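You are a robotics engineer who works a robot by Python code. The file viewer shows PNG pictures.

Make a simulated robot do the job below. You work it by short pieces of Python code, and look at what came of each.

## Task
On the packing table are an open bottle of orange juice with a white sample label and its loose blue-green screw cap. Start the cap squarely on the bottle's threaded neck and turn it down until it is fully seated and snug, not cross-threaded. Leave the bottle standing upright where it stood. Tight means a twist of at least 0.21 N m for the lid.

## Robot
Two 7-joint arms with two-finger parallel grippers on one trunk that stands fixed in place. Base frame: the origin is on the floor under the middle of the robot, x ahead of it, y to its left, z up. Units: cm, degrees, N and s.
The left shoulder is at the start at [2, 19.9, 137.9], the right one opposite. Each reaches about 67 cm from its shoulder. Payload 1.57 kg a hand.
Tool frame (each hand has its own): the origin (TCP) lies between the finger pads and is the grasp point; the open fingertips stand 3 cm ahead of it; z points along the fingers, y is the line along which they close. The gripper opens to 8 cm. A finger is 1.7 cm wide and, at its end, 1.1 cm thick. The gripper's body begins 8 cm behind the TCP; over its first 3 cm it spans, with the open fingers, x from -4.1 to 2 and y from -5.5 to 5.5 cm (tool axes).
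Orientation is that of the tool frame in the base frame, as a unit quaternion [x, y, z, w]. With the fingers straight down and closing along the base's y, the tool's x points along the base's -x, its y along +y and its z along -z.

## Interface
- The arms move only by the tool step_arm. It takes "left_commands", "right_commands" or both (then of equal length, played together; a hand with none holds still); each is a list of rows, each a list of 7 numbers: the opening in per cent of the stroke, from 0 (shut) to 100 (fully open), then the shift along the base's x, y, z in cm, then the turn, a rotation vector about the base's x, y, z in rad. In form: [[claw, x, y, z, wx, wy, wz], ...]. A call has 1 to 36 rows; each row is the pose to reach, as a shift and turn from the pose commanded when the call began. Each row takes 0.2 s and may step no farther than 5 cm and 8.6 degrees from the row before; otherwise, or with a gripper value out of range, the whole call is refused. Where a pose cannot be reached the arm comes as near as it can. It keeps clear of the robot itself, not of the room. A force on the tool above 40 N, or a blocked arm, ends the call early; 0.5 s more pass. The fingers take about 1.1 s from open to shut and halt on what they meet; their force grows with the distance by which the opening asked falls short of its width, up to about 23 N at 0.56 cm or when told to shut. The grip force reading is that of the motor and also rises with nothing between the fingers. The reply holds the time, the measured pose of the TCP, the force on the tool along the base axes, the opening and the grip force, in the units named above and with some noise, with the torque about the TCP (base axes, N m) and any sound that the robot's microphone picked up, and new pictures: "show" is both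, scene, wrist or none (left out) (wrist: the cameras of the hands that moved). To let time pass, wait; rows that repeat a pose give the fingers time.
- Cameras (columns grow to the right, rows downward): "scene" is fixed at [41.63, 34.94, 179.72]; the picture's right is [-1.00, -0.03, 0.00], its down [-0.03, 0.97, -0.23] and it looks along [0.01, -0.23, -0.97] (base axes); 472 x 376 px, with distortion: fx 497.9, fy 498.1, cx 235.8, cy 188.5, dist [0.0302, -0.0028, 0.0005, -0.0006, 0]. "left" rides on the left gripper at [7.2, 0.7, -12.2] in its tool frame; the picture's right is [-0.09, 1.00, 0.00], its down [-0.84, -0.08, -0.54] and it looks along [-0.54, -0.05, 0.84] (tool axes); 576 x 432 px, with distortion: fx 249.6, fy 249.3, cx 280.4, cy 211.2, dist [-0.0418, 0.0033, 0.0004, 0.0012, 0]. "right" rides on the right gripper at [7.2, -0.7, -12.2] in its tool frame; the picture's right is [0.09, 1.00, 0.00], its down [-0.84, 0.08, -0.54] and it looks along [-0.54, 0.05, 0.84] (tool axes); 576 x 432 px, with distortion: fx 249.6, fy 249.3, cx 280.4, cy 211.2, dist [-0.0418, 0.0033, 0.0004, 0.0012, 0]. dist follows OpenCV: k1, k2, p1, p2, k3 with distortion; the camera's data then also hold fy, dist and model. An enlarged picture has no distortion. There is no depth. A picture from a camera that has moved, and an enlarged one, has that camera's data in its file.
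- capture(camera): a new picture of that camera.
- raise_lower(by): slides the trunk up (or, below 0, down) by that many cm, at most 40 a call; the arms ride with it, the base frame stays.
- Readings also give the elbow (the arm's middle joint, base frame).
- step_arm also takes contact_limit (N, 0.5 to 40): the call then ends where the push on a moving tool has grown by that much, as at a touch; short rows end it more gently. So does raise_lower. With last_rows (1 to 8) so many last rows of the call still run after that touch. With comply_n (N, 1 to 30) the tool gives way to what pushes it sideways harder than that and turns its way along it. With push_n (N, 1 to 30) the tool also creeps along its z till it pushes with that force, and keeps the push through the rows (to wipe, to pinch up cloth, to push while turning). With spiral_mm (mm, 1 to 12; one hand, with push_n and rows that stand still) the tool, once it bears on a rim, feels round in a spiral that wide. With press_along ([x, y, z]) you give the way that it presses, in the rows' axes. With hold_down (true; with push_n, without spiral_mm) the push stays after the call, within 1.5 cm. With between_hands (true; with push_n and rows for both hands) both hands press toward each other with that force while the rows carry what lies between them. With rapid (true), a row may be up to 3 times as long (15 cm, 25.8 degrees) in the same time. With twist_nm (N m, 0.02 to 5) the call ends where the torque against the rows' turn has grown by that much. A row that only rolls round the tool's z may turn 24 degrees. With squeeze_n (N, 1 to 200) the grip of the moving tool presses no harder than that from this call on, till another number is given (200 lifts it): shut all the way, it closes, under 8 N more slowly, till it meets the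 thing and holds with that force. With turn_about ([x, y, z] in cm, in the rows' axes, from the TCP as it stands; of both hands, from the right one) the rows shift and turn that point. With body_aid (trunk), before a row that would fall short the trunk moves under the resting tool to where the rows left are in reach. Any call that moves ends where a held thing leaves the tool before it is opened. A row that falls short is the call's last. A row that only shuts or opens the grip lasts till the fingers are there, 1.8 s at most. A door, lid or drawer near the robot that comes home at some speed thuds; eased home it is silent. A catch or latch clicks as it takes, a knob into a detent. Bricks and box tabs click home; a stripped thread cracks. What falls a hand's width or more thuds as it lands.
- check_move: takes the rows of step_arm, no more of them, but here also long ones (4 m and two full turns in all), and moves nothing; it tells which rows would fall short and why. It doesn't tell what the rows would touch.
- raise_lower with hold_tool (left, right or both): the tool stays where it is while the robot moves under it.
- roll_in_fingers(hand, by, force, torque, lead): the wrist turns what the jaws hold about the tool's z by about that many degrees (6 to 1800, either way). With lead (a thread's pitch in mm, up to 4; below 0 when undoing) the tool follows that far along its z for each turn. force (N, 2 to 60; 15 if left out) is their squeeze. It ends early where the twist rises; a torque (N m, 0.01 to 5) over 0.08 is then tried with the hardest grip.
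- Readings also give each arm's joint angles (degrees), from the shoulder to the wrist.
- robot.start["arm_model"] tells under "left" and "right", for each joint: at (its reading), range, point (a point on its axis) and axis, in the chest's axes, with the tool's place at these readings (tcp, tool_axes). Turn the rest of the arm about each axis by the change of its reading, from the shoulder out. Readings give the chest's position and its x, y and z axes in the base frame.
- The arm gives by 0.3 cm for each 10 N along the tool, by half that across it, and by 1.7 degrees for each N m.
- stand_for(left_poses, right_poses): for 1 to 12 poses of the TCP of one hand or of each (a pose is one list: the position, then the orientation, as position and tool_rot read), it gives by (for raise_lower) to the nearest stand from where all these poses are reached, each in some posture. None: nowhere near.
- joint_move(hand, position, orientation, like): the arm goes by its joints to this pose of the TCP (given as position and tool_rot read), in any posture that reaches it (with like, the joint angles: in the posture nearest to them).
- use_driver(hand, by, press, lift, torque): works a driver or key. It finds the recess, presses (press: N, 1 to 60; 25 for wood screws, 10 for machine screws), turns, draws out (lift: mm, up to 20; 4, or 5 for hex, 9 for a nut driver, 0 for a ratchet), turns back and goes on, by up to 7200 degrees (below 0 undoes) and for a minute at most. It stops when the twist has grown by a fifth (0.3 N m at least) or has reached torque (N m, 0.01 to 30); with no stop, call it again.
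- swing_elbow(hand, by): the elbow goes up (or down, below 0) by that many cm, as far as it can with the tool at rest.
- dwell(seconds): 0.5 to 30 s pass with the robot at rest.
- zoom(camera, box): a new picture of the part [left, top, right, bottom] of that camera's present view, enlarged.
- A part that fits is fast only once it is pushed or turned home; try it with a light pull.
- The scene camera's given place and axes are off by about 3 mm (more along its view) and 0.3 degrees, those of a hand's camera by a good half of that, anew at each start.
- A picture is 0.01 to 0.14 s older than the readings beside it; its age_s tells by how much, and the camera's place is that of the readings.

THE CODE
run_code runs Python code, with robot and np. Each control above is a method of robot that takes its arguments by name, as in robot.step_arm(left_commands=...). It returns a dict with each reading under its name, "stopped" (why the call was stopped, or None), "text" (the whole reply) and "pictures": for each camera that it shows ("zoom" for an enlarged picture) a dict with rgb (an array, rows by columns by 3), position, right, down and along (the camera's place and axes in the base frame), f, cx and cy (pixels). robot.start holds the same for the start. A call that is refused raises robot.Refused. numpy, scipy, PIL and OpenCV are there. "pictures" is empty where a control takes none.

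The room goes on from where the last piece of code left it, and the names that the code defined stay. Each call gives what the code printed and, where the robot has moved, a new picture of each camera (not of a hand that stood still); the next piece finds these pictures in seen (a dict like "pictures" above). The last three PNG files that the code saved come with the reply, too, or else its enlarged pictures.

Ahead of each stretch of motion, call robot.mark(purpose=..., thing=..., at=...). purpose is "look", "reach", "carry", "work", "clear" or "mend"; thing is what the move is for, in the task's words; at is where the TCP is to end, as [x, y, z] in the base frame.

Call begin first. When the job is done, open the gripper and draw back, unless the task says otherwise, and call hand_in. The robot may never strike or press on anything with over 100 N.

Request:
begin()

```text
The code runs in /workdir/runs/start0.
clock: 0.0
left_position: [23.15, 32.16, 119.47]
left_tool_rot: [0.001, 1.0, 0.001, 0.0]
left_ft_force: [-0.6, 0.3, 1.4]
left_moment: [0.0, -0.02, 0.0]
left_grip_width: 7.99
left_grasp_force: 0.1
left_joint angles: [15.3, 93.3, -10.2, 128.8, 95.7, -92.0, 38.1]
left_elbow: [4.56, 43.75, 139.46]
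right_position: [29.38, 2.76, 120.36]
right_tool_rot: [0.0, 1.0, 0.0, 0.0]
right_ft_force: [1.0, 0.8, 0.5]
right_moment: [-0.02, 0.01, 0.04]
right_grip_width: 8.01
right_grasp_force: 0.1
right_joint angles: [87.0, 3.5, -78.3, 92.1, 87.4, -101.6, 88.0]
right_elbow: [26.03, -18.76, 136.9]
trunk travel left (down, up): [-75.4, 48.6]
chest position: [-0.09, 0.01, 137.94]
chest axes: [[1.0, 0.0, 0.0], [0.0, 1.0, 0.0], [0.0, 0.0, 1.0]]
at 0 s; pictures: scene, right, left
```

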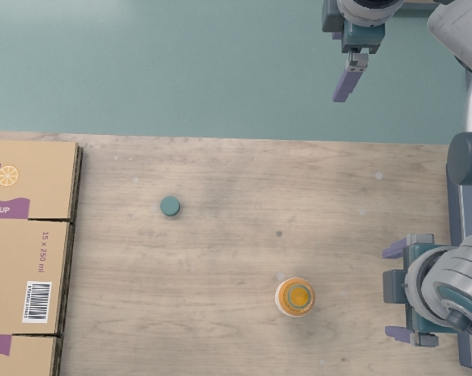

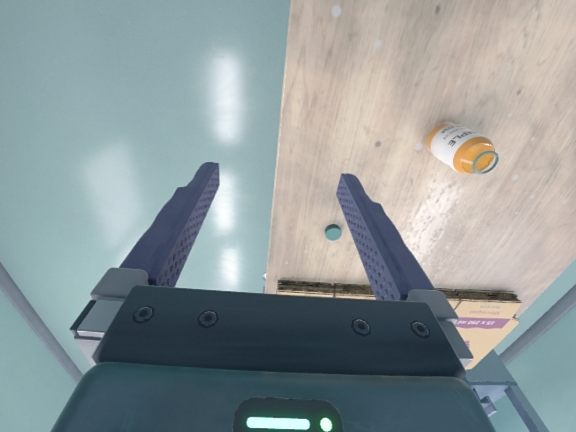

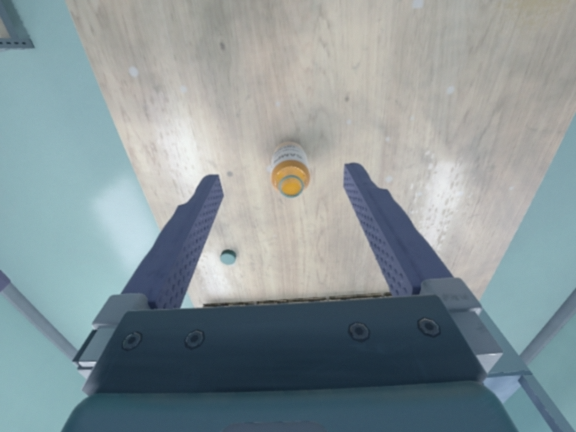

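```python
import json
print(robot.start.keys())
for k,v in robot.start['pictures'].items():
    print(k,{a:(b if a!='rgb' else b.shape) for a,b in v.items()})
print(robot.start['arm_model'])
z1=robot.zoom(camera='scene',box=[265,268,325,328])
z2=robot.zoom(camera='scene',box=[140,176,200,236])
print({a:(b if a!='rgb' else b.shape) for a,b in z1['pictures']['zoom'].items()})
print(z1['text'])
```

```text
dict_keys(['stopped', 'text', 'clock', 'left_position', 'left_tool_rot', 'left_ft_force', 'left_moment', 'left_grip_width', 'left_grasp_force', 'left_joint angles', 'left_elbow', 'right_position', 'right_tool_rot', 'right_ft_force', 'right_moment', 'right_grip_width', 'right_grasp_force', 'right_joint angles', 'right_elbow', 'trunk travel left (down, up)', 'chest position', 'chest axes', 'pictures', 'arm_model'])
scene {'position': array([ 41.63,  34.94, 179.72]), 'right': array([-0.9995, -0.0314,  0.    ]), 'down': array([-0.0306,  0.9725, -0.231 ]), 'along': array([ 0.0073, -0.2309, -0.973 ]), 'f': 497.9, 'cx': 235.8, 'cy': 188.5, 'fy': 498.1, 'dist': array([ 0.0302, -0.0028,  0.0005, -0.0006,  0.    ]), 'model': 'radial', 'age_s': 0.111, 'rgb': (376, 472, 3)}
right {'position': array([ 22.12,   2.08, 132.74]), 'right': array([-9.220e-02,  9.958e-01,  7.000e-04]), 'down': array([0.8367, 0.0771, 0.5423]), 'along': array([ 0.5399,  0.0506, -0.8401]), 'f': 249.6, 'cx': 280.4, 'cy': 211.2, 'fy': 249.3, 'dist': array([-0.0418,  0.0033,  0.0004,  0.0012,  0.    ]), 'model': 'radial', 'age_s': 0.107, 'rgb': (432, 576, 3)}
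left {'position': array([ 16.1 ,  32.79, 131.62]), 'right': array([0.0915, 0.9958, 0.0015]), 'down': array([ 0.837 , -0.0778,  0.5416]), 'along': array([ 0.5395, -0.0483, -0.8406]), 'f': 249.6, 'cx': 280.4, 'cy': 211.2, 'fy': 249.3, 'dist': array([-0.0418,  0.0033,  0.0004,  0.0012,  0.    ]), 'model': 'radial', 'age_s': 0.105, 'rgb': (432, 576, 3)}
{'left': {'at': [15.27, 93.32, -10.16, 128.78, 95.71, -91.99, 38.14], 'range': [[-66.0, 170.0], [-23.0, 147.0], [-147.0, 147.0], [2.0, 144.0], [-164.0, 164.0], [-115.0, 115.0], [-172.0, 172.0]], 'point': [[2.0, 13.78, 0.0], [2.0, 19.89, 0.0], [1.89, 27.06, 0.4], [4.24, 43.8, 1.57], [11.4, 41.49, 2.08], [23.2, 32.23, 2.6], [23.2, 32.23, -2.9]], 'axis': [[0.0, -1.0, 0.0], [0.9647, 0.0, 0.2634], [0.0153, -0.9983, -0.0559], [0.0886, 0.057, -0.9944], [-0.786, 0.6173, -0.0347], [-0.6177, -0.7864, -0.0001], [0.0, -0.0001, 1.0]], 'slides': [False, False, False, False, False, False, False], 'tcp': [23.2, 32.23, -18.4], 'tool_axes': [[-1.0, 0.0, 0.0], [0.0, 1.0, 0.0001], [0.0, 0.0001, -1.0]]}, 'right': {'at': [86.99, 3.49, -78.26, 92.07, 87.36, -101.65, 88.01], 'range': [[-66.0, 170.0], [-23.0, 147.0], [-147.0, 147.0], [2.0, 144.0], [-164.0, 164.0], [-115.0, 115.0], [-172.0, 172.0]], 'point': [[2.0, -13.78, 0.0], [2.0, -19.89, 0.0], [9.15, -20.33, -0.38], [26.03, -18.79, -0.73], [28.88, -11.94, 0.58], [29.4, 2.75, 3.61], [29.4, 2.75, -1.89]], 'axis': [[0.0, -1.0, 0.0], [-0.0526, 0.0, -0.9986], [0.9968, -0.0609, -0.0525], [0.0391, -0.2032, 0.9784], [0.0341, 0.9788, 0.2019], [0.9994, -0.0348, -0.0001], [-0.0001, 0.0, -1.0]], 'slides': [False, False, False, False, False, False, False], 'tcp': [29.39, 2.75, -17.39], 'tool_axes': [[-1.0, 0.0, 0.0001], [0.0, 1.0, 0.0], [-0.0001, 0.0, -1.0]]}}
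{'position': array([ 41.63,  34.94, 179.72]), 'right': array([-0.9995, -0.0314,  0.    ]), 'down': array([-0.0306,  0.9725, -0.231 ]), 'along': array([ 0.0073, -0.2309, -0.973 ]), 'f': 3136.7, 'cx': -136.4, 'cy': -499.7, 'age_s': 0.111, 'rgb': (376, 472, 3)}
6.30 times; it has an f, cx and cy of its own
at 0 s; pictures: 002_zoom.png, 003_zoom.png
```

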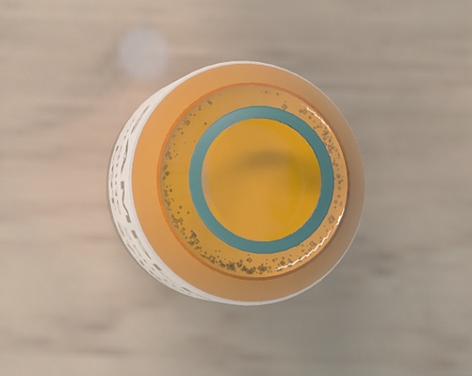

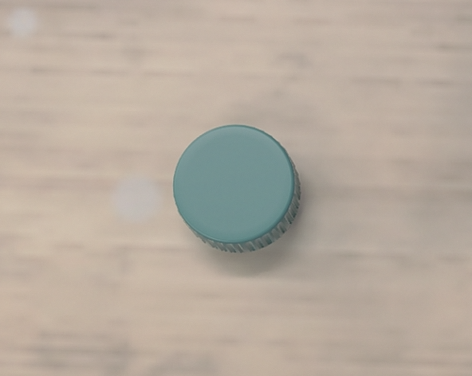

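```python
z3=robot.zoom(camera='right',box=[415,105,515,185])
z4=robot.zoom(camera='left',box=[250,130,330,205])
z5=robot.zoom(camera='right',box=[293,202,373,262])
```

```text
at 0 s; pictures: 004_zoom.png, 005_zoom.png, 006_zoom.png
```

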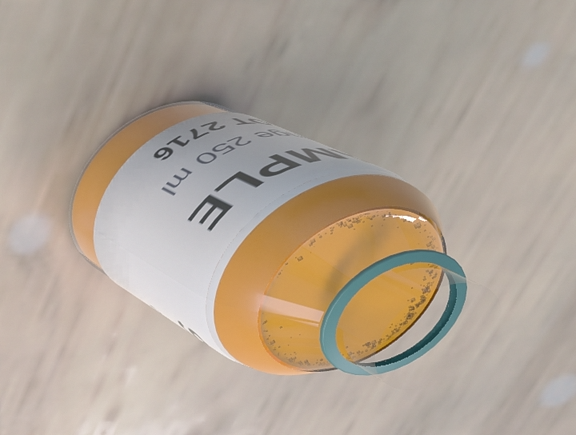

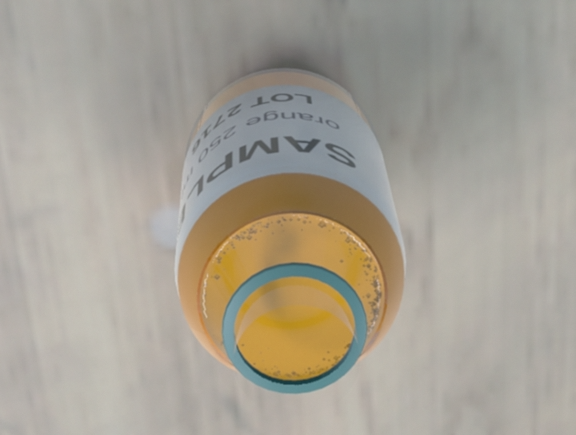

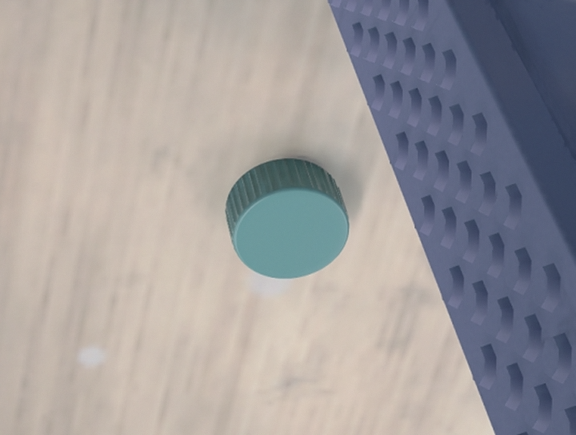

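```python
import cv2
from PIL import Image
from scipy.spatial.transform import Rotation as Rot
from scipy.optimize import least_squares
z6=robot.zoom(camera='left',box=[188,227,268,287])
Z=[z['pictures']['zoom'] for z in (z1,z2,z3,z4,z5,z6)]
def ray(p,u,v):
    if 'dist' in p:
        K=np.array([[p['f'],0,p['cx']],[0,p.get('fy',p['f']),p['cy']],[0,0,1]])
        x,y=cv2.undistortPoints(np.array([[[u,v]]],float),K,np.array(p['dist']))[0,0]
    else:
        x=(u-p['cx'])/p['f'];y=(v-p['cy'])/p['f']
    d=x*p['right']+y*p['down']+p['along']
    return np.array(p['position'],float),d/np.linalg.norm(d)
def proj(p,X):
    X=np.atleast_2d(X)-p['position']
    x=X@p['right']/(X@p['along']);y=X@p['down']/(X@p['along'])
    if 'dist' in p:
        k1,k2,p1,p2,k3=p['dist'];r2=x*x+y*y
        x,y=x*(1+k1*r2+k2*r2*r2)+2*p1*x*y+p2*(r2+2*x*x),y*(1+k1*r2+k2*r2*r2)+p1*(r2+2*y*y)+2*p2*x*y
    return np.c_[p['f']*x+p['cx'],p.get('fy',p['f'])*y+p['cy']]
def tri(obs):
    A=np.zeros((3,3));b=np.zeros(3);rs=[ray(*o) for o in obs]
    for o,d in rs:
        M=np.eye(3)-np.outer(d,d);A+=M;b+=M@o
    X=np.linalg.solve(A,b)
    return X,[round(np.linalg.norm(np.cross(X-o,d)),2) for o,d in rs]
def onz(p,u,v,z):
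    o,d=ray(p,u,v);return o+d*(z-o[2])/d[2]
print('ring',tri([(Z[0],262,180),(Z[2],394,312),(Z[3],295,328)]))
print('ring hands',tri([(Z[2],394,312),(Z[3],295,328)]))
print('cap',tri([(Z[1],233,184),(Z[4],291,233)]))
print('spot by bottle',tri([(Z[0],144,52),(Z[2],28,234)]))
print('spot by cap',tri([(Z[1],137,198),(Z[4],267,280)]))
P=robot.start['pictures']
print('spot edge',tri([(P['scene'],379,176),(P['right'],336,11),(P['left'],133,72)]))
print('knot',tri([(P['scene'],279,233.5),(P['right'],378,144),(P['left'],230,174)]))
for i in (2,3):
    im=Z[i]['rgb'].astype(float)
    sub=im[200:,200:] if i==2 else im[200:,150:450]
    sub=np.clip((sub-sub.mean())*2.5+128,0,255).astype(np.uint8)
    Image.fromarray(sub).resize((sub.shape[1]*3,sub.shape[0]*3),Image.BICUBIC).save(f'e{i}.png')
Image.fromarray(Z[5]['rgb']).save('e5.png')
```

```text
ring (array([32.16439355, 32.85592343, 99.82918228]), [np.float64(0.44), np.float64(0.32), np.float64(0.26)])
ring hands (array([32.49947229, 32.86397483, 99.48913423]), [np.float64(0.12), np.float64(0.12)])
cap (array([54.5470472 , 16.97613438, 89.66138284]), [np.float64(0.21), np.float64(0.21)])
spot by bottle (array([34.03640201, 29.09168618, 87.93022369]), [np.float64(0.37), np.float64(0.37)])
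spot by cap (array([57.62282253, 17.15455785, 88.14006713]), [np.float64(0.25), np.float64(0.25)])
spot edge (array([15.85844214,  9.76033933, 88.23882021]), [np.float64(0.62), np.float64(0.38), np.float64(0.32)])
knot (array([34.44837907, 21.41591121, 88.22766707]), [np.float64(0.39), np.float64(0.31), np.float64(0.3)])
at 0 s; pictures: e2.png, e3.png, e5.png
```

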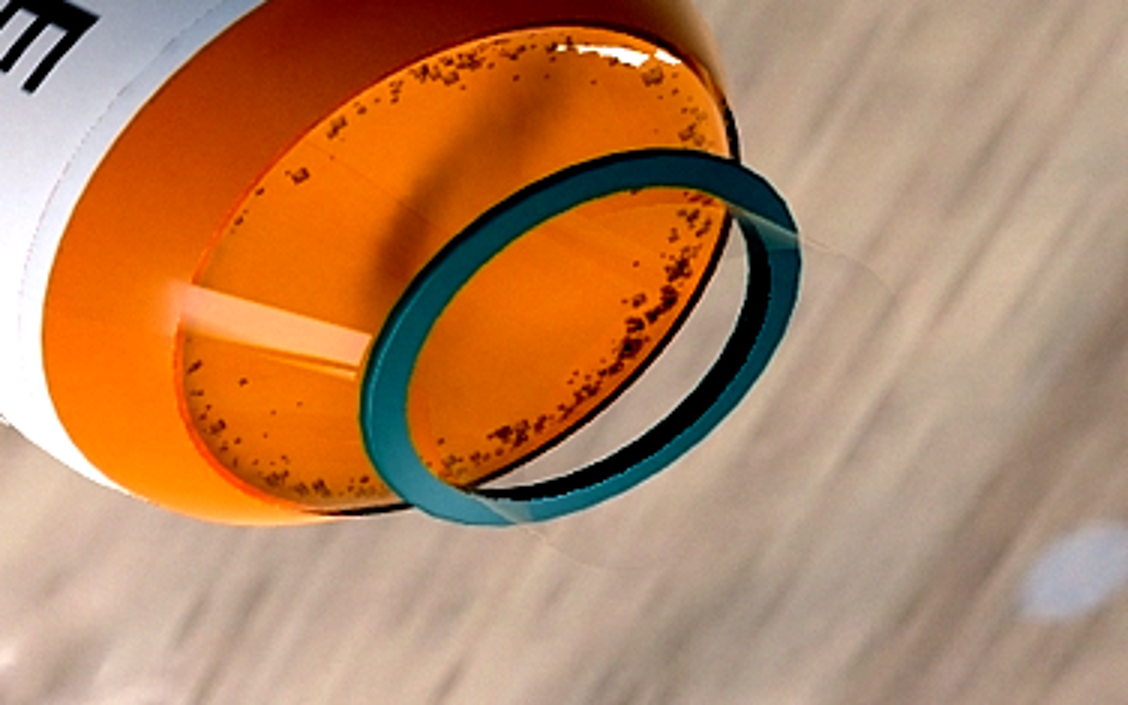

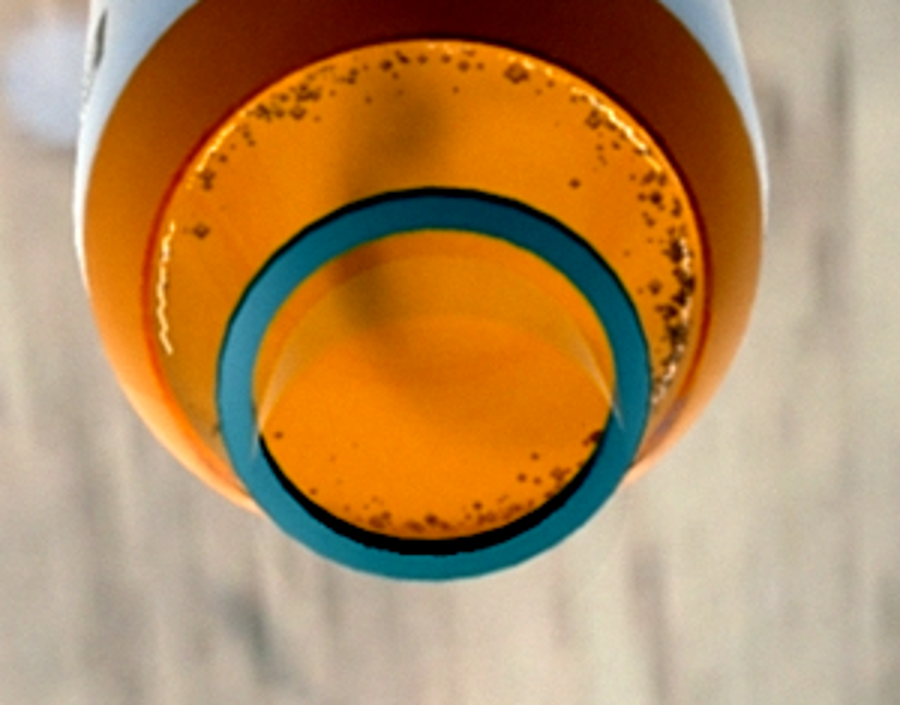

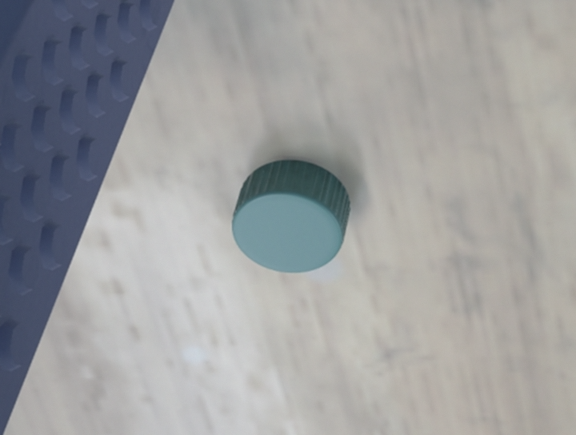

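```python
def tealmask(im):
    im=cv2.GaussianBlur(im,(3,3),0).astype(int)
    return ((im[...,1]-im[...,0])>6).astype(np.uint8)
def outline(p):
    m=tealmask(p['rgb'])
    cs,_=cv2.findContours(m,cv2.RETR_EXTERNAL,cv2.CHAIN_APPROX_NONE)
    h,w=m.shape
    cs=[c for c in cs if cv2.contourArea(c)>3000 and c[:,0,0].min()>0 and c[:,0,1].min()>0 and c[:,0,0].max()<w-1 and c[:,0,1].max()<h-1]
    c=max(cs,key=cv2.contourArea)[:,0].astype(float)
    return c
OL=[outline(p) for p in Z]
th=np.linspace(0,2*np.pi,120,endpoint=False)
def circ(c,r): return np.c_[c[0]+r*np.cos(th),c[1]+r*np.sin(th),np.full_like(th,c[2])]
dirs=np.c_[np.cos(th[::5]),np.sin(th[::5])]
def support(pts): return (pts@dirs.T).max(0)
def adj(p,e):
    q=dict(p);R=Rot.from_rotvec(np.radians(e[3:6]))
    q['position']=p['position']+e[:3]
    for k in('right','down','along'):q[k]=R.apply(p[k])
    return q
def cylsup(p,c,r,h):
    return support(np.r_[proj(p,circ(c,r)),proj(p,circ([c[0],c[1],c[2]-h],r))])
camof=[0,0,1,2,1,2]
pts=[[(0,Z[0],144,52),(1,Z[2],28,234)],
     [(0,Z[1],137,198),(1,Z[4],267,280)],
     [(0,Z[1],21,22),(1,Z[4],91,356),(2,Z[5],193,354)],
     [(0,P['scene'],379,176),(1,P['right'],336,11),(2,P['left'],133,72)],
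     [(0,P['scene'],279,233.5),(1,P['right'],378,144),(2,P['left'],230,174)]]
def res(x):
    E=x[:18].reshape(3,6);ring=x[18:23];cap=x[23:28];zt=x[28];r=[]
    r+=list(E[0]/[.3,.3,.5,.3,.3,.3]);r+=list(E[1]/.17);r+=list(E[2]/.17)
    for i in range(6):
        p=adj(Z[i],E[camof[i]]);o=ring if i in(0,2,3) else cap
        r+=list((cylsup(p,o[:3],o[3],o[4])-support(OL[i])-.5)/2)
    r.append((cap[2]-cap[4]-zt)/.05)
    for j,ob in enumerate(pts):
        X=np.r_[x[29+2*j:31+2*j],zt]
        for c,p,u,v in ob:
            r+=list((proj(adj(p,E[c]),X)[0]-[u,v])/(0.7 if 'dist' in p else 2.5))
    return np.array(r)
x0=np.r_[np.zeros(18),32.3,32.9,99.6,1.8,.3,54.5,17,89.7,1.8,1.6,88.1,34,29,57.6,17,61,12,16,10,34,21]
s=least_squares(res,x0);x=s.x
np.set_printoptions(precision=3,suppress=True)
print(x[:18].reshape(3,6));print('ring',x[18:23],'cap',x[23:28],'table',x[28],s.cost)
print(np.sqrt(np.diag(np.linalg.inv(s.jac.T@s.jac)))[18:29])
E0=x[:18].reshape(3,6);ring=x[18:23];cap=x[23:28];zt=x[28]
def draw(p,curves,name,scale=2,gain=1):
    im=p['rgb'].astype(float);im=np.clip((im-im.mean())*gain+im.mean(),0,255).astype(np.uint8)
    im=cv2.resize(im,None,fx=scale,fy=scale,interpolation=cv2.INTER_CUBIC)
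    for c,col in curves:
        for u,v in (proj(p,c)+.5)*scale-.5:
            cv2.circle(im,(int(round(u)),int(round(v))),1,col,-1)
    Image.fromarray(im).save(name)
for i in(2,3):
    draw(adj(Z[i],E0[camof[i]]),[(circ(ring[:3],ring[3]),(255,0,0)),(circ([*ring[:2],ring[2]+1.4],1.5)[::3],(0,0,255)),(circ([*ring[:2],zt],2.9),(0,255,0)),(circ([*ring[:2],zt+8],2.9),(0,255,0))],f'o{i}.png',gain=1.6)
```

```text
[[ 0.331 -0.167 -0.384  0.03  -0.238  0.191]
 [-0.007  0.022  0.149  0.059 -0.026 -0.048]
 [-0.099  0.031 -0.105 -0.037 -0.022  0.015]]
ring [32.487 32.873 99.685  1.793  0.143] cap [55.164 17.044 89.37   1.792  1.619] table 87.75066915283936 9.85904262279732
[0.159 0.16  0.278 0.015 0.051 0.287 0.159 0.363 0.017 0.057 0.374]
at 0 s; pictures: o2.png, o3.png
```

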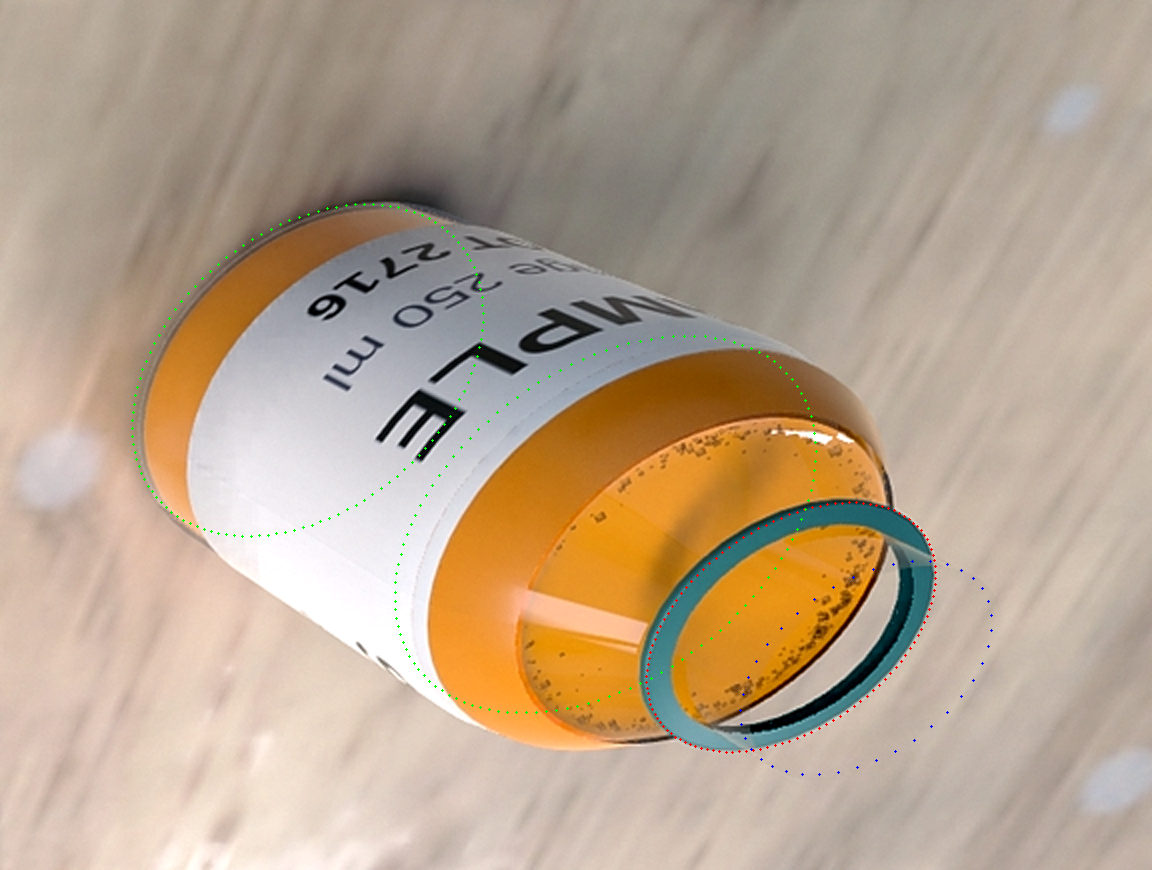

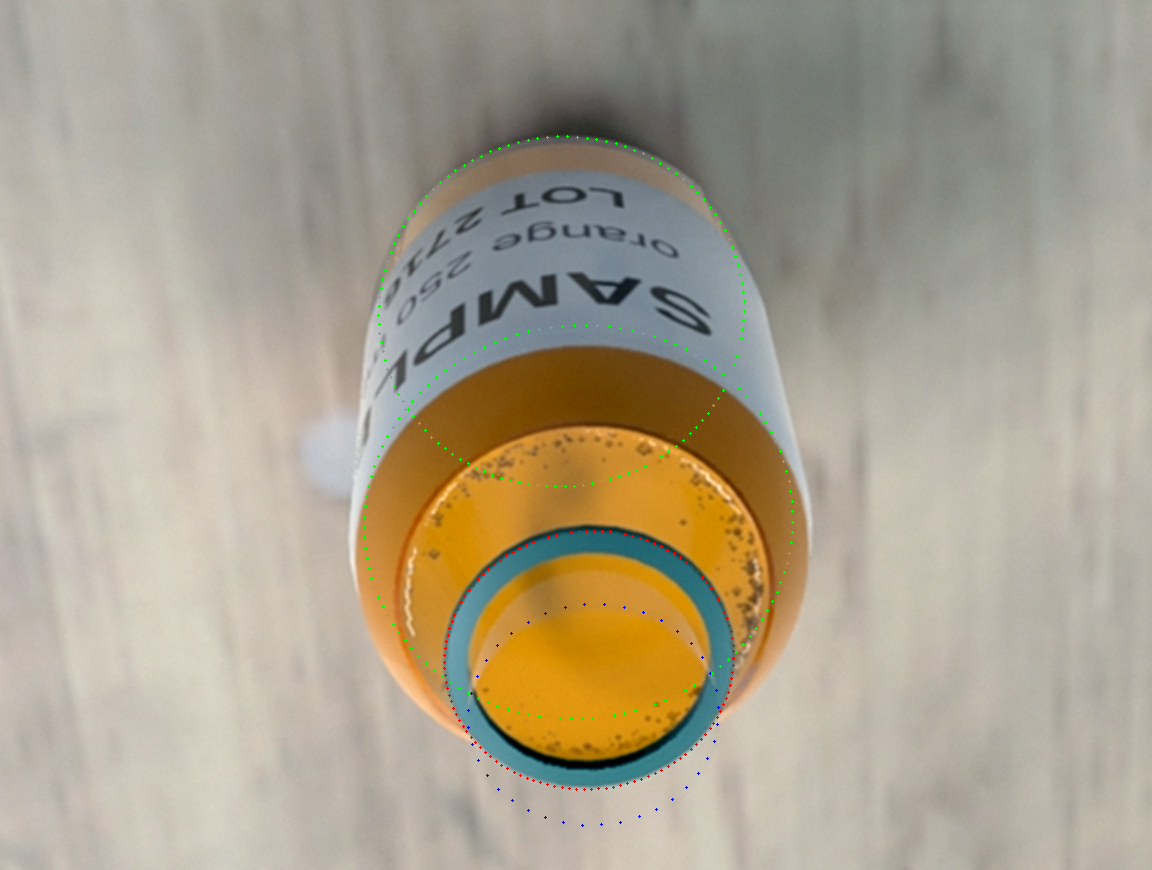

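```python
a=robot.zoom(camera='scene',box=[272,110,472,290])
b=robot.zoom(camera='scene',box=[272,216,472,376])
c=robot.zoom(camera='scene',box=[272,0,472,160])
S=adj(P['scene'],E0[0])
for uv in[(447,146),(447,200),(458,360),(0,132),(82,146),(60,370),(470,372)]:print(uv,onz(S,*uv,zt))
L=adj(P['left'],E0[2]);Rr=adj(P['right'],E0[1])
for uv in[(66,0),(288,0),(575,0),(575,122),(490,280),(205,304),(390,294)]:print('L',uv,onz(L,*uv,zt))
for uv in[(290,0),(575,0),(268,290),(280,281)]:print('R',uv,onz(Rr,*uv,zt))
```

```text
(447, 146) [ 2.935  3.356 87.751]
(447, 200) [ 3.591 13.958 87.751]
(458, 360) [ 3.599 42.248 87.751]
(0, 132) [89.01   3.41  87.751]
(82, 146) [72.984  5.685 87.751]
(60, 370) [72.352 46.333 87.751]
(470, 372) [ 1.708 44.113 87.751]
L (66, 0) [ 6.093  3.437 87.751]
L (288, 0) [ 9.707 34.458 87.751]
L (575, 0) [12.216 75.255 87.751]
L (575, 122) [30.031 84.209 87.751]
L (490, 280) [70.681 83.283 87.751]
L (205, 304) [72.799  6.578 87.751]
L (390, 294) [73.292 57.249 87.751]
R (290, 0) [15.429  2.902 87.751]
R (575, 0) [10.34  44.494 87.751]
R (268, 290) [76.9    3.811 87.751]
R (280, 281) [73.028  6.739 87.751]
at 0 s; pictures: 008_zoom.png, 009_zoom.png, 010_zoom.png
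```

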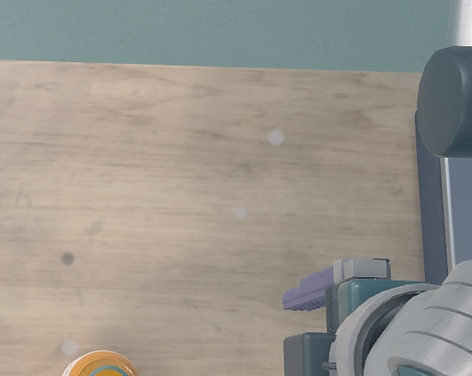

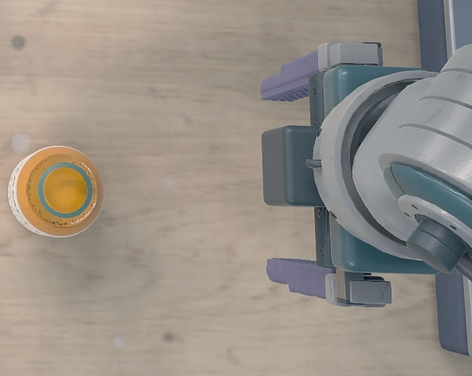

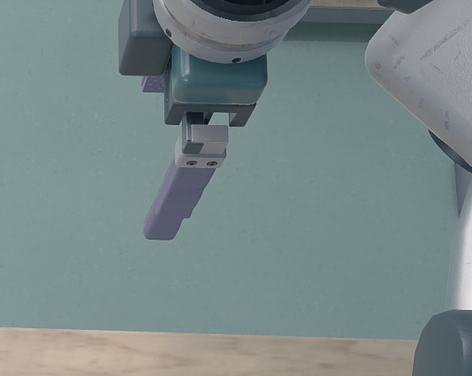

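```python
ims=[]
for box in([392,0,472,64],[392,55,472,119],[392,115,472,179],[392,170,472,234],[392,312,472,376],[330,0,410,64]):
    ims.append(robot.zoom(camera='scene',box=box)['pictures']['zoom']['rgb'])
Image.fromarray(np.vstack([np.hstack([ims[0],ims[3]]),np.hstack([ims[1],ims[4]]),np.hstack([ims[2],ims[5]])])).save('edge.png')
ims=[robot.zoom(camera=c_,box=b_)['pictures']['zoom']['rgb'] for c_,b_ in(('left',[0,0,160,120]),('left',[416,0,576,120]),('right',[0,0,288,216]),('right',[288,0,576,216]))]
Image.fromarray(np.vstack([np.hstack(ims[:2]),np.hstack(ims[2:])])).save('edge2.png')
def frame(z,y):
    z=np.array(z,float);z/=np.linalg.norm(z);y=np.array(y,float);y-=z*(y@z);y/=np.linalg.norm(y)
    return Rot.from_matrix(np.c_[np.cross(y,z),y,z])
def tilt(az,t):
    az=np.radians(az);t=np.radians(t)
    return frame([np.sin(t)*np.cos(az),np.sin(t)*np.sin(az),-np.cos(t)],[-np.sin(az),np.cos(az),0])
def pose(p,R):return [float(v) for v in np.r_[p,R.as_quat()]]
for t in(0,10,15,20,25,30,35,45):
    R=tilt(-3,t);p=np.array([55.16,17.04,88.9])-2.2*R.as_matrix()[:,2]
    print(t,robot.stand_for(left_poses=[pose(p,R)])['text'])
for t in(60,70,80,90):
  for flip in(0,1):
    R=tilt(60,t)*Rot.from_rotvec([0,0,np.pi*flip]);p=np.array([32.5,32.87,93.5])-.5*R.as_matrix()[:,2]
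    print('R',t,flip,robot.stand_for(right_poses=[pose(p,R)])['text'])
```

```text
0 by: None
10 by: None
15 by: None
20 by: None
25 by: -30.0
30 by: -30.0
35 by: -30.0
45 by: -30.0
R 60 0 by: None
R 60 1 by: None
R 70 0 by: None
R 70 1 by: None
R 80 0 by: None
R 80 1 by: None
R 90 0 by: -40.0
R 90 1 by: -40.0
at 0 s; pictures: scene, edge.png, edge2.png
```

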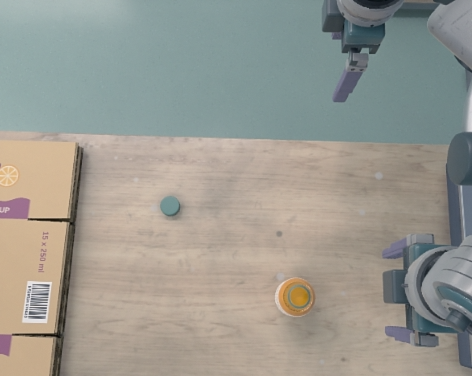

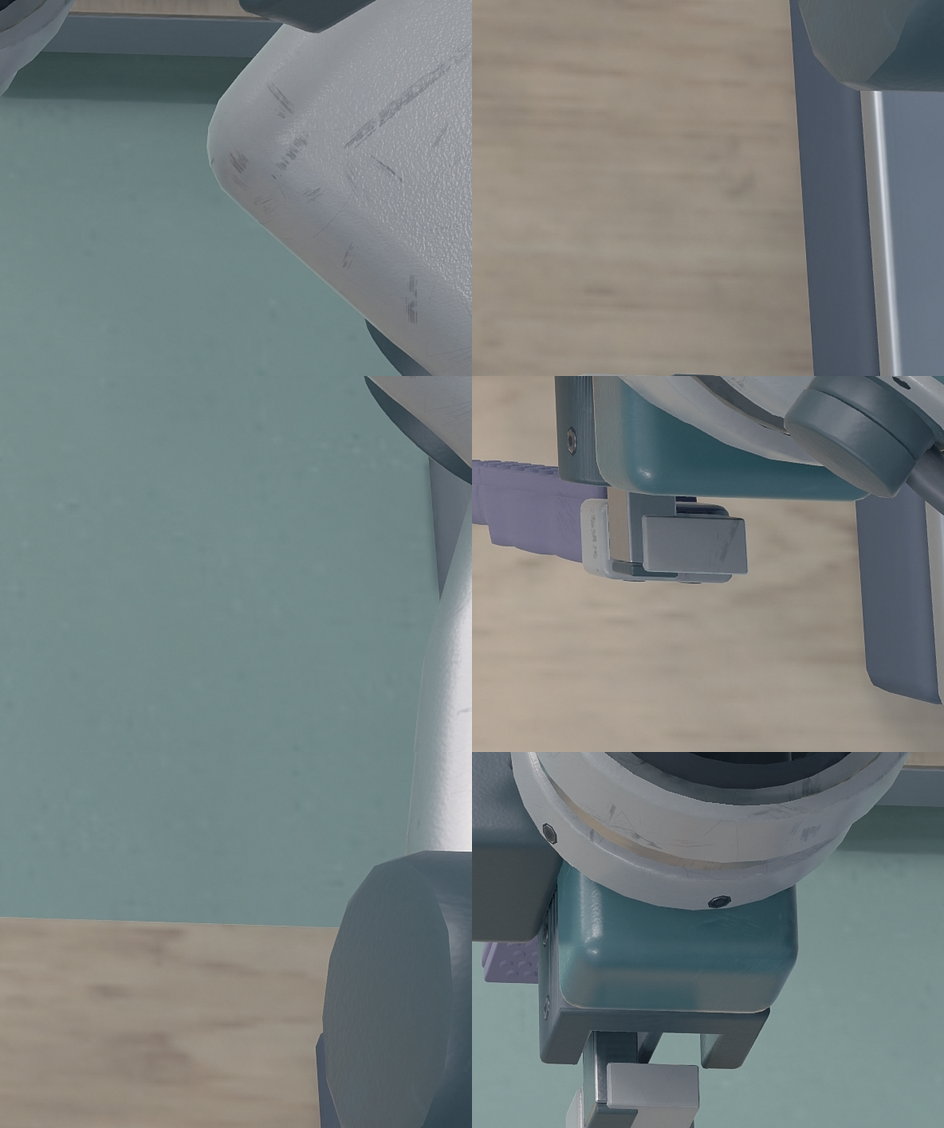

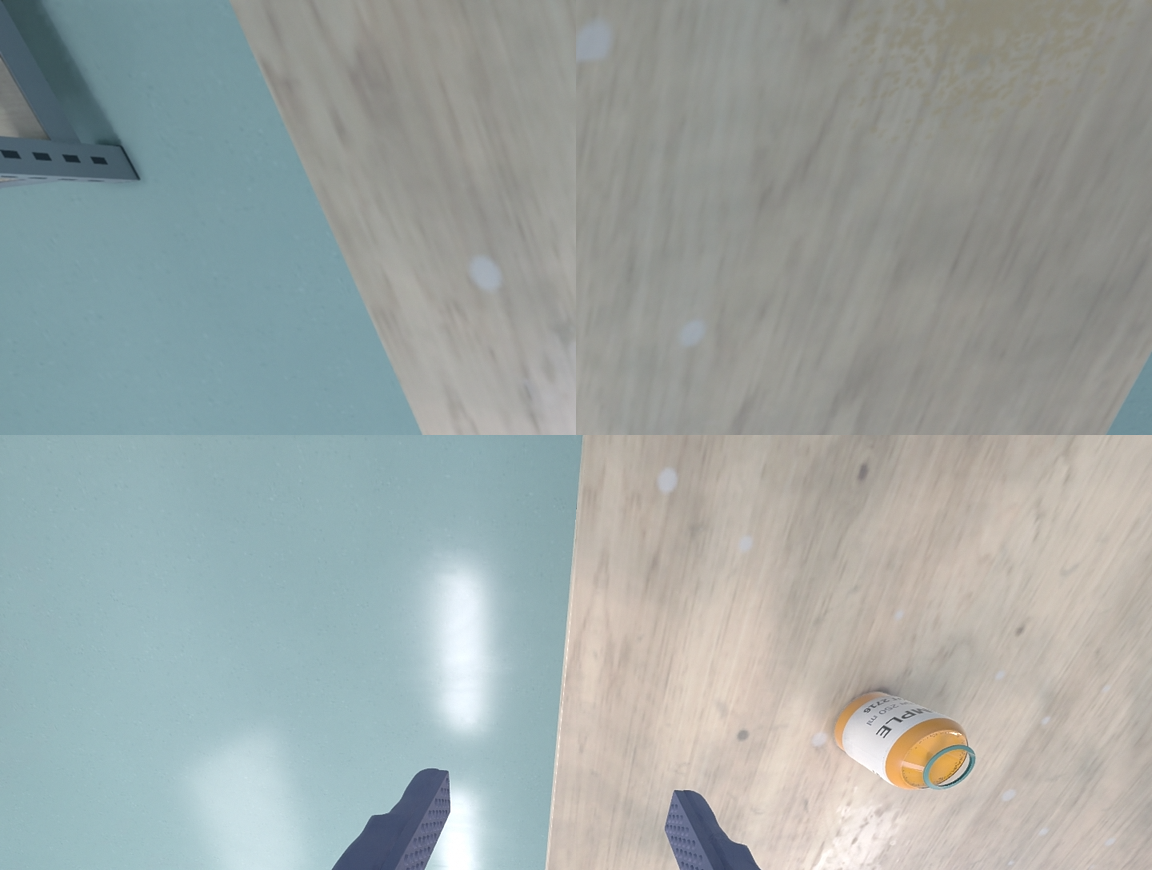

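```python
AM=robot.start['arm_model']
def fk(hand,q):
    m=AM[hand];R=np.eye(3);t=np.zeros(3);J=[]
    for i in range(7):
        p=np.array(m['point'][i]);a=np.array(m['axis'][i]);a=a/np.linalg.norm(a)
        J.append(R@p+t)
        Ri=Rot.from_rotvec(a*np.radians(q[i]-m['at'][i])).as_matrix()
        t=R@(p-Ri@p)+t;R=R@Ri
    return R@np.array(m['tcp'])+t,Rot.from_matrix(R@np.array(m['tool_axes']).T),np.array(J)
def ik(hand,p,R,zs,q0=None,marg=2):
    m=AM[hand];rg=np.array(m['range']);q0=np.array(m['at'] if q0 is None else q0,float)
    q0=np.clip(q0,rg[:,0]+marg+.1,rg[:,1]-marg-.1)
    def f(q):
        a,b,_=fk(hand,q);return np.r_[a+[0,0,zs]-p,(b*R.inv()).as_rotvec()*30,(q-q0)*2e-4]
    s=least_squares(f,q0,bounds=(rg[:,0]+marg,rg[:,1]-marg),max_nfev=60)
    return s.x,np.linalg.norm(s.fun[:6])
B=np.array([32.49,32.87])
# how short of the bottle's axis the right TCP stays, best tilt and azimuth, for each shoulder height
for zs in(126,122,118,114,110,106):
    rg=np.array(AM['right']['range'])
    def f(v):
        q=v[:7];az,t,sh=v[7:]
        R=tilt(az,t)*Rot.from_rotvec([0,0,np.pi]);p=np.r_[B,94.3]-sh*R.as_matrix()[:,2]
        a,b,_=fk('right',q);return np.r_[(a+[0,0,zs]-p)*10,(b*R.inv()).as_rotvec()*300,(sh+3)*.1]
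    best=None
    for q7 in(-90,0,90):
        s=least_squares(f,np.r_[60,-18,-80,50,0,10,q7,70,70,1],bounds=(np.r_[rg[:,0]+2,0,30,-3],np.r_[rg[:,1]-2,120,95,10]),max_nfev=80)
        if best is None or s.cost<best.cost:best=s
    print(zs,best.x.round(1),round(best.cost,3))
for t in(20,25,30,35,40):
    R=tilt(-3,t);p=np.array([55.16,17.04,88.9])-2.2*R.as_matrix()[:,2]
    print('cap tilt',t,[(zs,round(ik('left',p,R,zs)[1],2)) for zs in(130,126,122,118,114)])
```

```text
126 [ 42.2 -21.  -87.1  43.8  91.4  -0.9 131.8  71.7  72.4   4.3] 0.268
122 [  48.1  -21.   -92.3   49.8  -25.4   -6.3 -102.2   70.3   74.6    3. ] 0.179
118 [  52.4  -21.   -91.9   52.8  -22.8   -6.2 -101.5   71.8   77.7    1.9] 0.122
114 [ 57.4 -21.  -91.7  55.6 -21.9  -6.3 -98.1  73.1  80.7   1.1] 0.084
110 [ 63.5 -21.  -92.3  56.  -60.2  -3.1 -54.2  76.6  84.3   0.5] 0.062
106 [ 69.1 -21.  -91.2  60.3 -17.1  -6.4 -92.6  75.8  85.7   0. ] 0.045
cap tilt 20 [(130, np.float64(2.63)), (126, np.float64(1.33)), (122, np.float64(0.34)), (118, np.float64(0.0)), (114, np.float64(0.0))]
cap tilt 25 [(130, np.float64(1.41)), (126, np.float64(0.01)), (122, np.float64(0.0)), (118, np.float64(0.0)), (114, np.float64(0.0))]
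cap tilt 30 [(130, np.float64(0.31)), (126, np.float64(0.0)), (122, np.float64(0.0)), (118, np.float64(0.0)), (114, np.float64(0.0))]
cap tilt 35 [(130, np.float64(0.0)), (126, np.float64(0.0)), (122, np.float64(0.0)), (118, np.float64(0.0)), (114, np.float64(0.0))]
cap tilt 40 [(130, np.float64(0.0)), (126, np.float64(0.0)), (122, np.float64(0.0)), (118, np.float64(0.0)), (114, np.float64(0.0))]
at 0 s; pictures: none, as the robot has not moved
```

```python
st=robot.start
cur={h:(np.array(st[h+'_position']),Rot.from_quat(st[h+'_tool_rot'])) for h in('left','right')}
def row(h,g,p,R):
    p0,R0=cur[h];return [float(g)]+[float(v) for v in np.r_[np.array(p)-p0,(R*R0.inv()).as_rotvec()]]
FL=Rot.from_rotvec([0,0,np.pi])
for zs,az,t,sh in[(118,72,78,2),(114,73,81,1.2),(114,73,81,2),(114,80,81,1.5),(110,76,84,1.0),(106,76,86,1.0)]:
    R=tilt(az,t)*FL;p=np.r_[B,94.3]-sh*R.as_matrix()[:,2]+[0,0,137.94-zs]
    rows=[row('right',100,[33,4,122],tilt(100,0)*FL),row('right',100,p-10*R.as_matrix()[:,2],R),row('right',100,p,R)]
    r=robot.check_move(right_commands=rows)
    print(zs,az,t,sh,r['text'])
print(r.keys())
for zs,t in[(126,30),(118,25),(114,20),(114,25)]:
    R=tilt(-3,t);p=np.array([55.16,17.04,88.9])-2.2*R.as_matrix()[:,2]+[0,0,137.94-zs]
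    print('cap',zs,t,robot.check_move(left_commands=[row('left',100,p,R)])['text'])
```

```text
118 72 78 2 right hand would fall short: row 3 (row 3: the arm would meet the robot's body; short by 2.6 cm and 0.0 degrees; the last pose is in reach with the trunk moved by -5.0 cm; with body_aid the robot looks for a place from which the rows are in reach)
114 73 81 1.2 right hand would fall short: row 2, 3 (row 2: the arm would meet the robot's body; short by 1.4 cm and 6.0 degrees; another posture of the arm reaches the last pose; with body_aid the robot looks for a place from which the rows are in reach)
114 73 81 2 right hand would fall short: row 2, 3 (row 2: the arm would meet the robot's body; short by 1.5 cm and 7.0 degrees; another posture of the arm reaches the last pose; with body_aid the robot looks for a place from which the rows are in reach)
114 80 81 1.5 right hand would fall short: row 3 (row 3: the arm would meet the robot's body; short by 1.1 cm and 0.0 degrees; another posture of the arm reaches the last pose; with body_aid the robot looks for a place from which the rows are in reach)
110 76 84 1.0 right hand would fall short: row 3 (row 3: the arm would meet the robot's body; short by 1.9 cm and 0.0 degrees; another posture of the arm reaches the last pose; with body_aid the robot looks for a place from which the rows are in reach)
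106 76 86 1.0 right hand would fall short: row 3 (row 3: the arm would meet the robot's body; short by 8.5 cm and 0.0 degrees; another posture of the arm reaches the last pose; with body_aid the robot looks for a place from which the rows are in reach)
dict_keys(['stopped', 'text', 'right hand would fall short', 'pictures'])
cap 126 30 every row is in reach
cap 118 25 every row is in reach
cap 114 20 every row is in reach
cap 114 25 every row is in reach
at 0 s; pictures: scene
```

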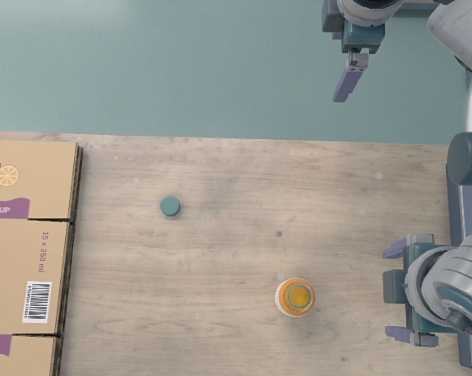

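```python
import re,time
def chk(h,ps):
    r=robot.check_move(**{h+'_commands':[row(h,0,p,R) for p,R in ps]});return r['text']
t0=time.time()
for z in(125,118,111,104,97,90,83,76):
    R=tilt(0,0)
    ps=[([25,-5,max(z,100)],R),([12,-2,z],R),([0,0,z],R)]
    print(z,chk('right',ps)[:170])
print(time.time()-t0)
for z in(130,120,112,105,100):
  for x_ in(15,8,0):
    R=tilt(-90,70 if z<115 else 90)
    ps=[([22,32,z],tilt(-60,30)),([x_,22,z],R),([x_,0,z],R)]
    print(z,x_,chk('left',ps)[:170])
```

```text
125 right hand would fall short: row 2, 3 (row 2: the arm would meet the robot's body; short by 10.6 cm and 0.0 degrees; the last pose is in reach with the trunk moved by 30.
118 right hand would fall short: row 1, 2, 3 (row 1: the arm would meet the robot's body; short by 3.8 cm and 0.0 degrees; the last pose is in reach with the trunk moved by 2
111 right hand would fall short: row 1, 2, 3 (row 1: the arm would meet the robot's body; short by 8.9 cm and 0.0 degrees; the last pose is in reach with the trunk moved by 1
104 right hand would fall short: row 1, 2, 3 (row 1: the arm would meet the robot's body; short by 14.5 cm and 0.0 degrees; the last pose is in reach with the trunk moved by 
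97 right hand would fall short: row 1, 2, 3 (row 1: the arm would meet the robot's body; short by 17.9 cm and 0.0 degrees; another posture of the arm reaches the last pose; 
90 right hand would fall short: row 1, 2, 3 (row 1: the arm would meet the robot's body; short by 17.9 cm and 0.0 degrees; another posture of the arm reaches the last pose; 
83 right hand would fall short: row 1, 2, 3 (row 1: the arm would meet the robot's body; short by 17.9 cm and 0.0 degrees; another posture of the arm reaches the last pose; 
76 right hand would fall short: row 1, 2, 3 (row 1: the arm would meet the robot's body; short by 17.9 cm and 0.0 degrees; another posture of the arm reaches the last pose; 
3.4367659091949463
130 15 left hand would fall short: row 1, 2, 3 (row 1: the arm would meet the robot's body; short by 10.2 cm and 64.0 degrees; the last pose is in reach with the trunk moved by 
130 8 left hand would fall short: row 1, 2, 3 (row 1: the arm would meet the robot's body; short by 10.2 cm and 64.0 degrees; the last pose is in reach with the trunk moved by 
130 0 left hand would fall short: row 1, 2, 3 (row 1: the arm would meet the robot's body; short by 10.2 cm and 64.0 degrees; the last pose is in reach with the trunk moved by 
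120 15 left hand would fall short: row 3 (row 3: joint 2, 3 at its end (1 is at the shoulder); short by 20.3 cm and 0.0 degrees; the last pose is in reach with the trunk moved b
120 8 left hand would fall short: row 3 (row 3: joint 3, 5 at its end (1 is at the shoulder); short by 11.7 cm and 0.0 degrees; the last pose is in reach with the trunk moved b
120 0 left hand would fall short: row 3 (row 3: joint 3, 5 at its end (1 is at the shoulder); short by 10.0 cm and 0.0 degrees; the last pose is in reach with the trunk moved b
112 15 every row is in reach
112 8 every row is in reach
112 0 left hand would fall short: row 3 (row 3: joint 3, 5 at its end (1 is at the shoulder); short by 10.6 cm and 0.0 degrees; the last pose is in reach with the trunk moved b
105 15 left hand would fall short: row 2, 3 (row 2: joint 5 at its end (1 is at the shoulder); short by 4.6 cm and 19.0 degrees; another posture of the arm reaches the last pose
105 8 left hand would fall short: row 2, 3 (row 2: joint 3, 5 at its end (1 is at the shoulder); short by 4.7 cm and 13.0 degrees; another posture of the arm reaches the last p
105 0 left hand would fall short: row 2, 3 (row 2: joint 2, 3 at its end (1 is at the shoulder); short by 5.1 cm and 10.0 degrees; another posture of the arm reaches the last p
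100 15 every row is in reach
100 8 every row is in reach
100 0 left hand would fall short: row 2, 3 (row 2: joint 3, 5 at its end (1 is at the shoulder); short by 16.2 cm and 33.0 degrees; another posture of the arm reaches the last
at 0 s; pictures: scene
```

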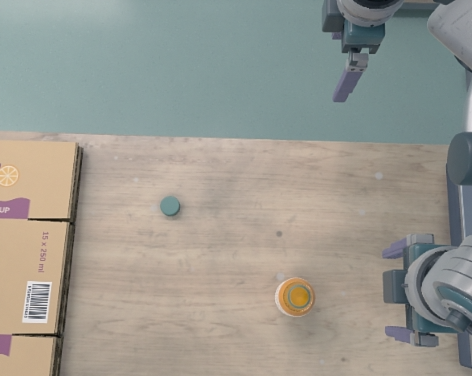

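```python
def short(t):
    m=re.search(r'\(row (\d+): ([^;]*); short by ([\d.]+) cm and ([\d.]+)',t)
    return 'ok' if not m else f'r{m[1]} {m[2][:38]} {m[3]}cm {m[4]}deg'
D=tilt(0,0)
p0=cur['right'][0]
for d in([0,0,-15],[0,0,-25],[2,0,-20],[4,0,-20],[0,-10,0],[0,-20,0],[0,6,0],[-10,0,0],[-10,0,5],[-10,0,10],[-10,0,20],[-10,-10,0]):
    print('R',d,short(chk('right',[(p0+d,D)])))
p0=cur['left'][0]
for x_ in(15,19,23,27,31):
  for z in(100,110,119,127):
    print('L',x_,z,short(chk('left',[([x_,34,z],D),([x_,17,z],D)])))
```

```text
R [0, 0, -15] r1 the arm would meet the robot's body 9.4cm 0.0deg
R [0, 0, -25] r1 the arm would meet the robot's body 19.4cm 0.0deg
R [2, 0, -20] r1 the arm would meet the robot's body 13.4cm 0.0deg
R [4, 0, -20] ok
R [0, -10, 0] ok
R [0, -20, 0] ok
R [0, 6, 0] ok
R [-10, 0, 0] r1 the arm would meet the robot's body 5.0cm 0.0deg
R [-10, 0, 5] r1 the arm would meet the robot's body 4.8cm 0.0deg
R [-10, 0, 10] r1 the arm would meet the robot's body 5.7cm 0.0deg
R [-10, 0, 20] r1 the arm would meet the robot's body 14.4cm 0.0deg
R [-10, -10, 0] r1 the arm would meet the robot's body 7.2cm 0.0deg
L 15 100 ok
L 15 110 r2 joint 4 at its end (1 is at the should 15.0cm 0.0deg
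L 15 119 r2 joint 4 at its end (1 is at the should 16.7cm 0.0deg
L 15 127 r1 the arm would meet the robot's body 10.6cm 0.0deg
L 19 100 ok
L 19 110 r2 joint 4 at its end (1 is at the should 8.6cm 0.0deg
L 19 119 r2 joint 4 at its end (1 is at the should 11.2cm 0.0deg
L 19 127 r1 the arm would meet the robot's body 8.0cm 0.0deg
L 23 100 ok
L 23 110 ok
L 23 119 ok
L 23 127 r1 the arm would meet the robot's body 6.7cm 0.0deg
L 27 100 ok
L 27 110 ok
L 27 119 ok
L 27 127 r1 the arm would meet the robot's body 7.5cm 0.0deg
L 31 100 ok
L 31 110 ok
L 31 119 ok
L 31 127 r1 the arm would meet the robot's body 9.5cm 0.0deg
at 0 s; pictures: scene
```

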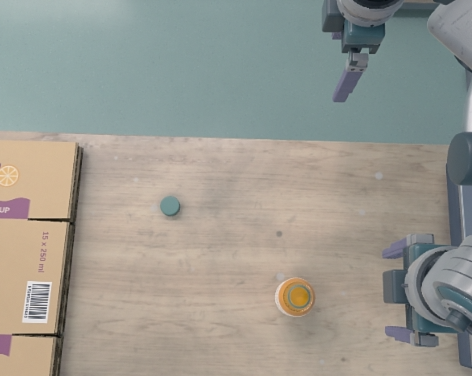

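```python
def feas(h,p,R):
    t=chk(h,[(p,R)])
    return ('every row' in t) or ('another posture' in t)
def free(pt):
    pt=np.array(pt,float);sh=np.array([2,19.9,137.9]);n=0
    for az,t in[(-90,90),(-90,65),(-110,80),(-90,110),(-90,40),(-130,50)]:
        R=tilt(az,t);z=R.as_matrix()[:,2];w=pt-24*z
        if not 19<np.linalg.norm(w-sh)<45:continue
        n+=1
        if feas('left',pt-3*z,R):return '.'
        if n>=3:break
    return '#' if n else '?'
t0=time.time()
xs=(-10,-5,0,5,10,15,19)
for y in(3,):
    print('y',y,xs)
    for z in(135,130,125,120,115,110,105,100):
        print(z,' '.join(free([x_,y,z]) for x_ in xs))
        if time.time()-t0>100:break
print(time.time()-t0)
```

```text
y 3 (-10, -5, 0, 5, 10, 15, 19)
135 # ? ? # # # .
130 # ? ? ? # # #
125 # # # # # # #
120 . . . . . . .
115 . . . . . . .
110 . . . . . . .
105 . . . . . . .
100 . . . . . . .
27.16751003265381
at 0 s; pictures: scene
```

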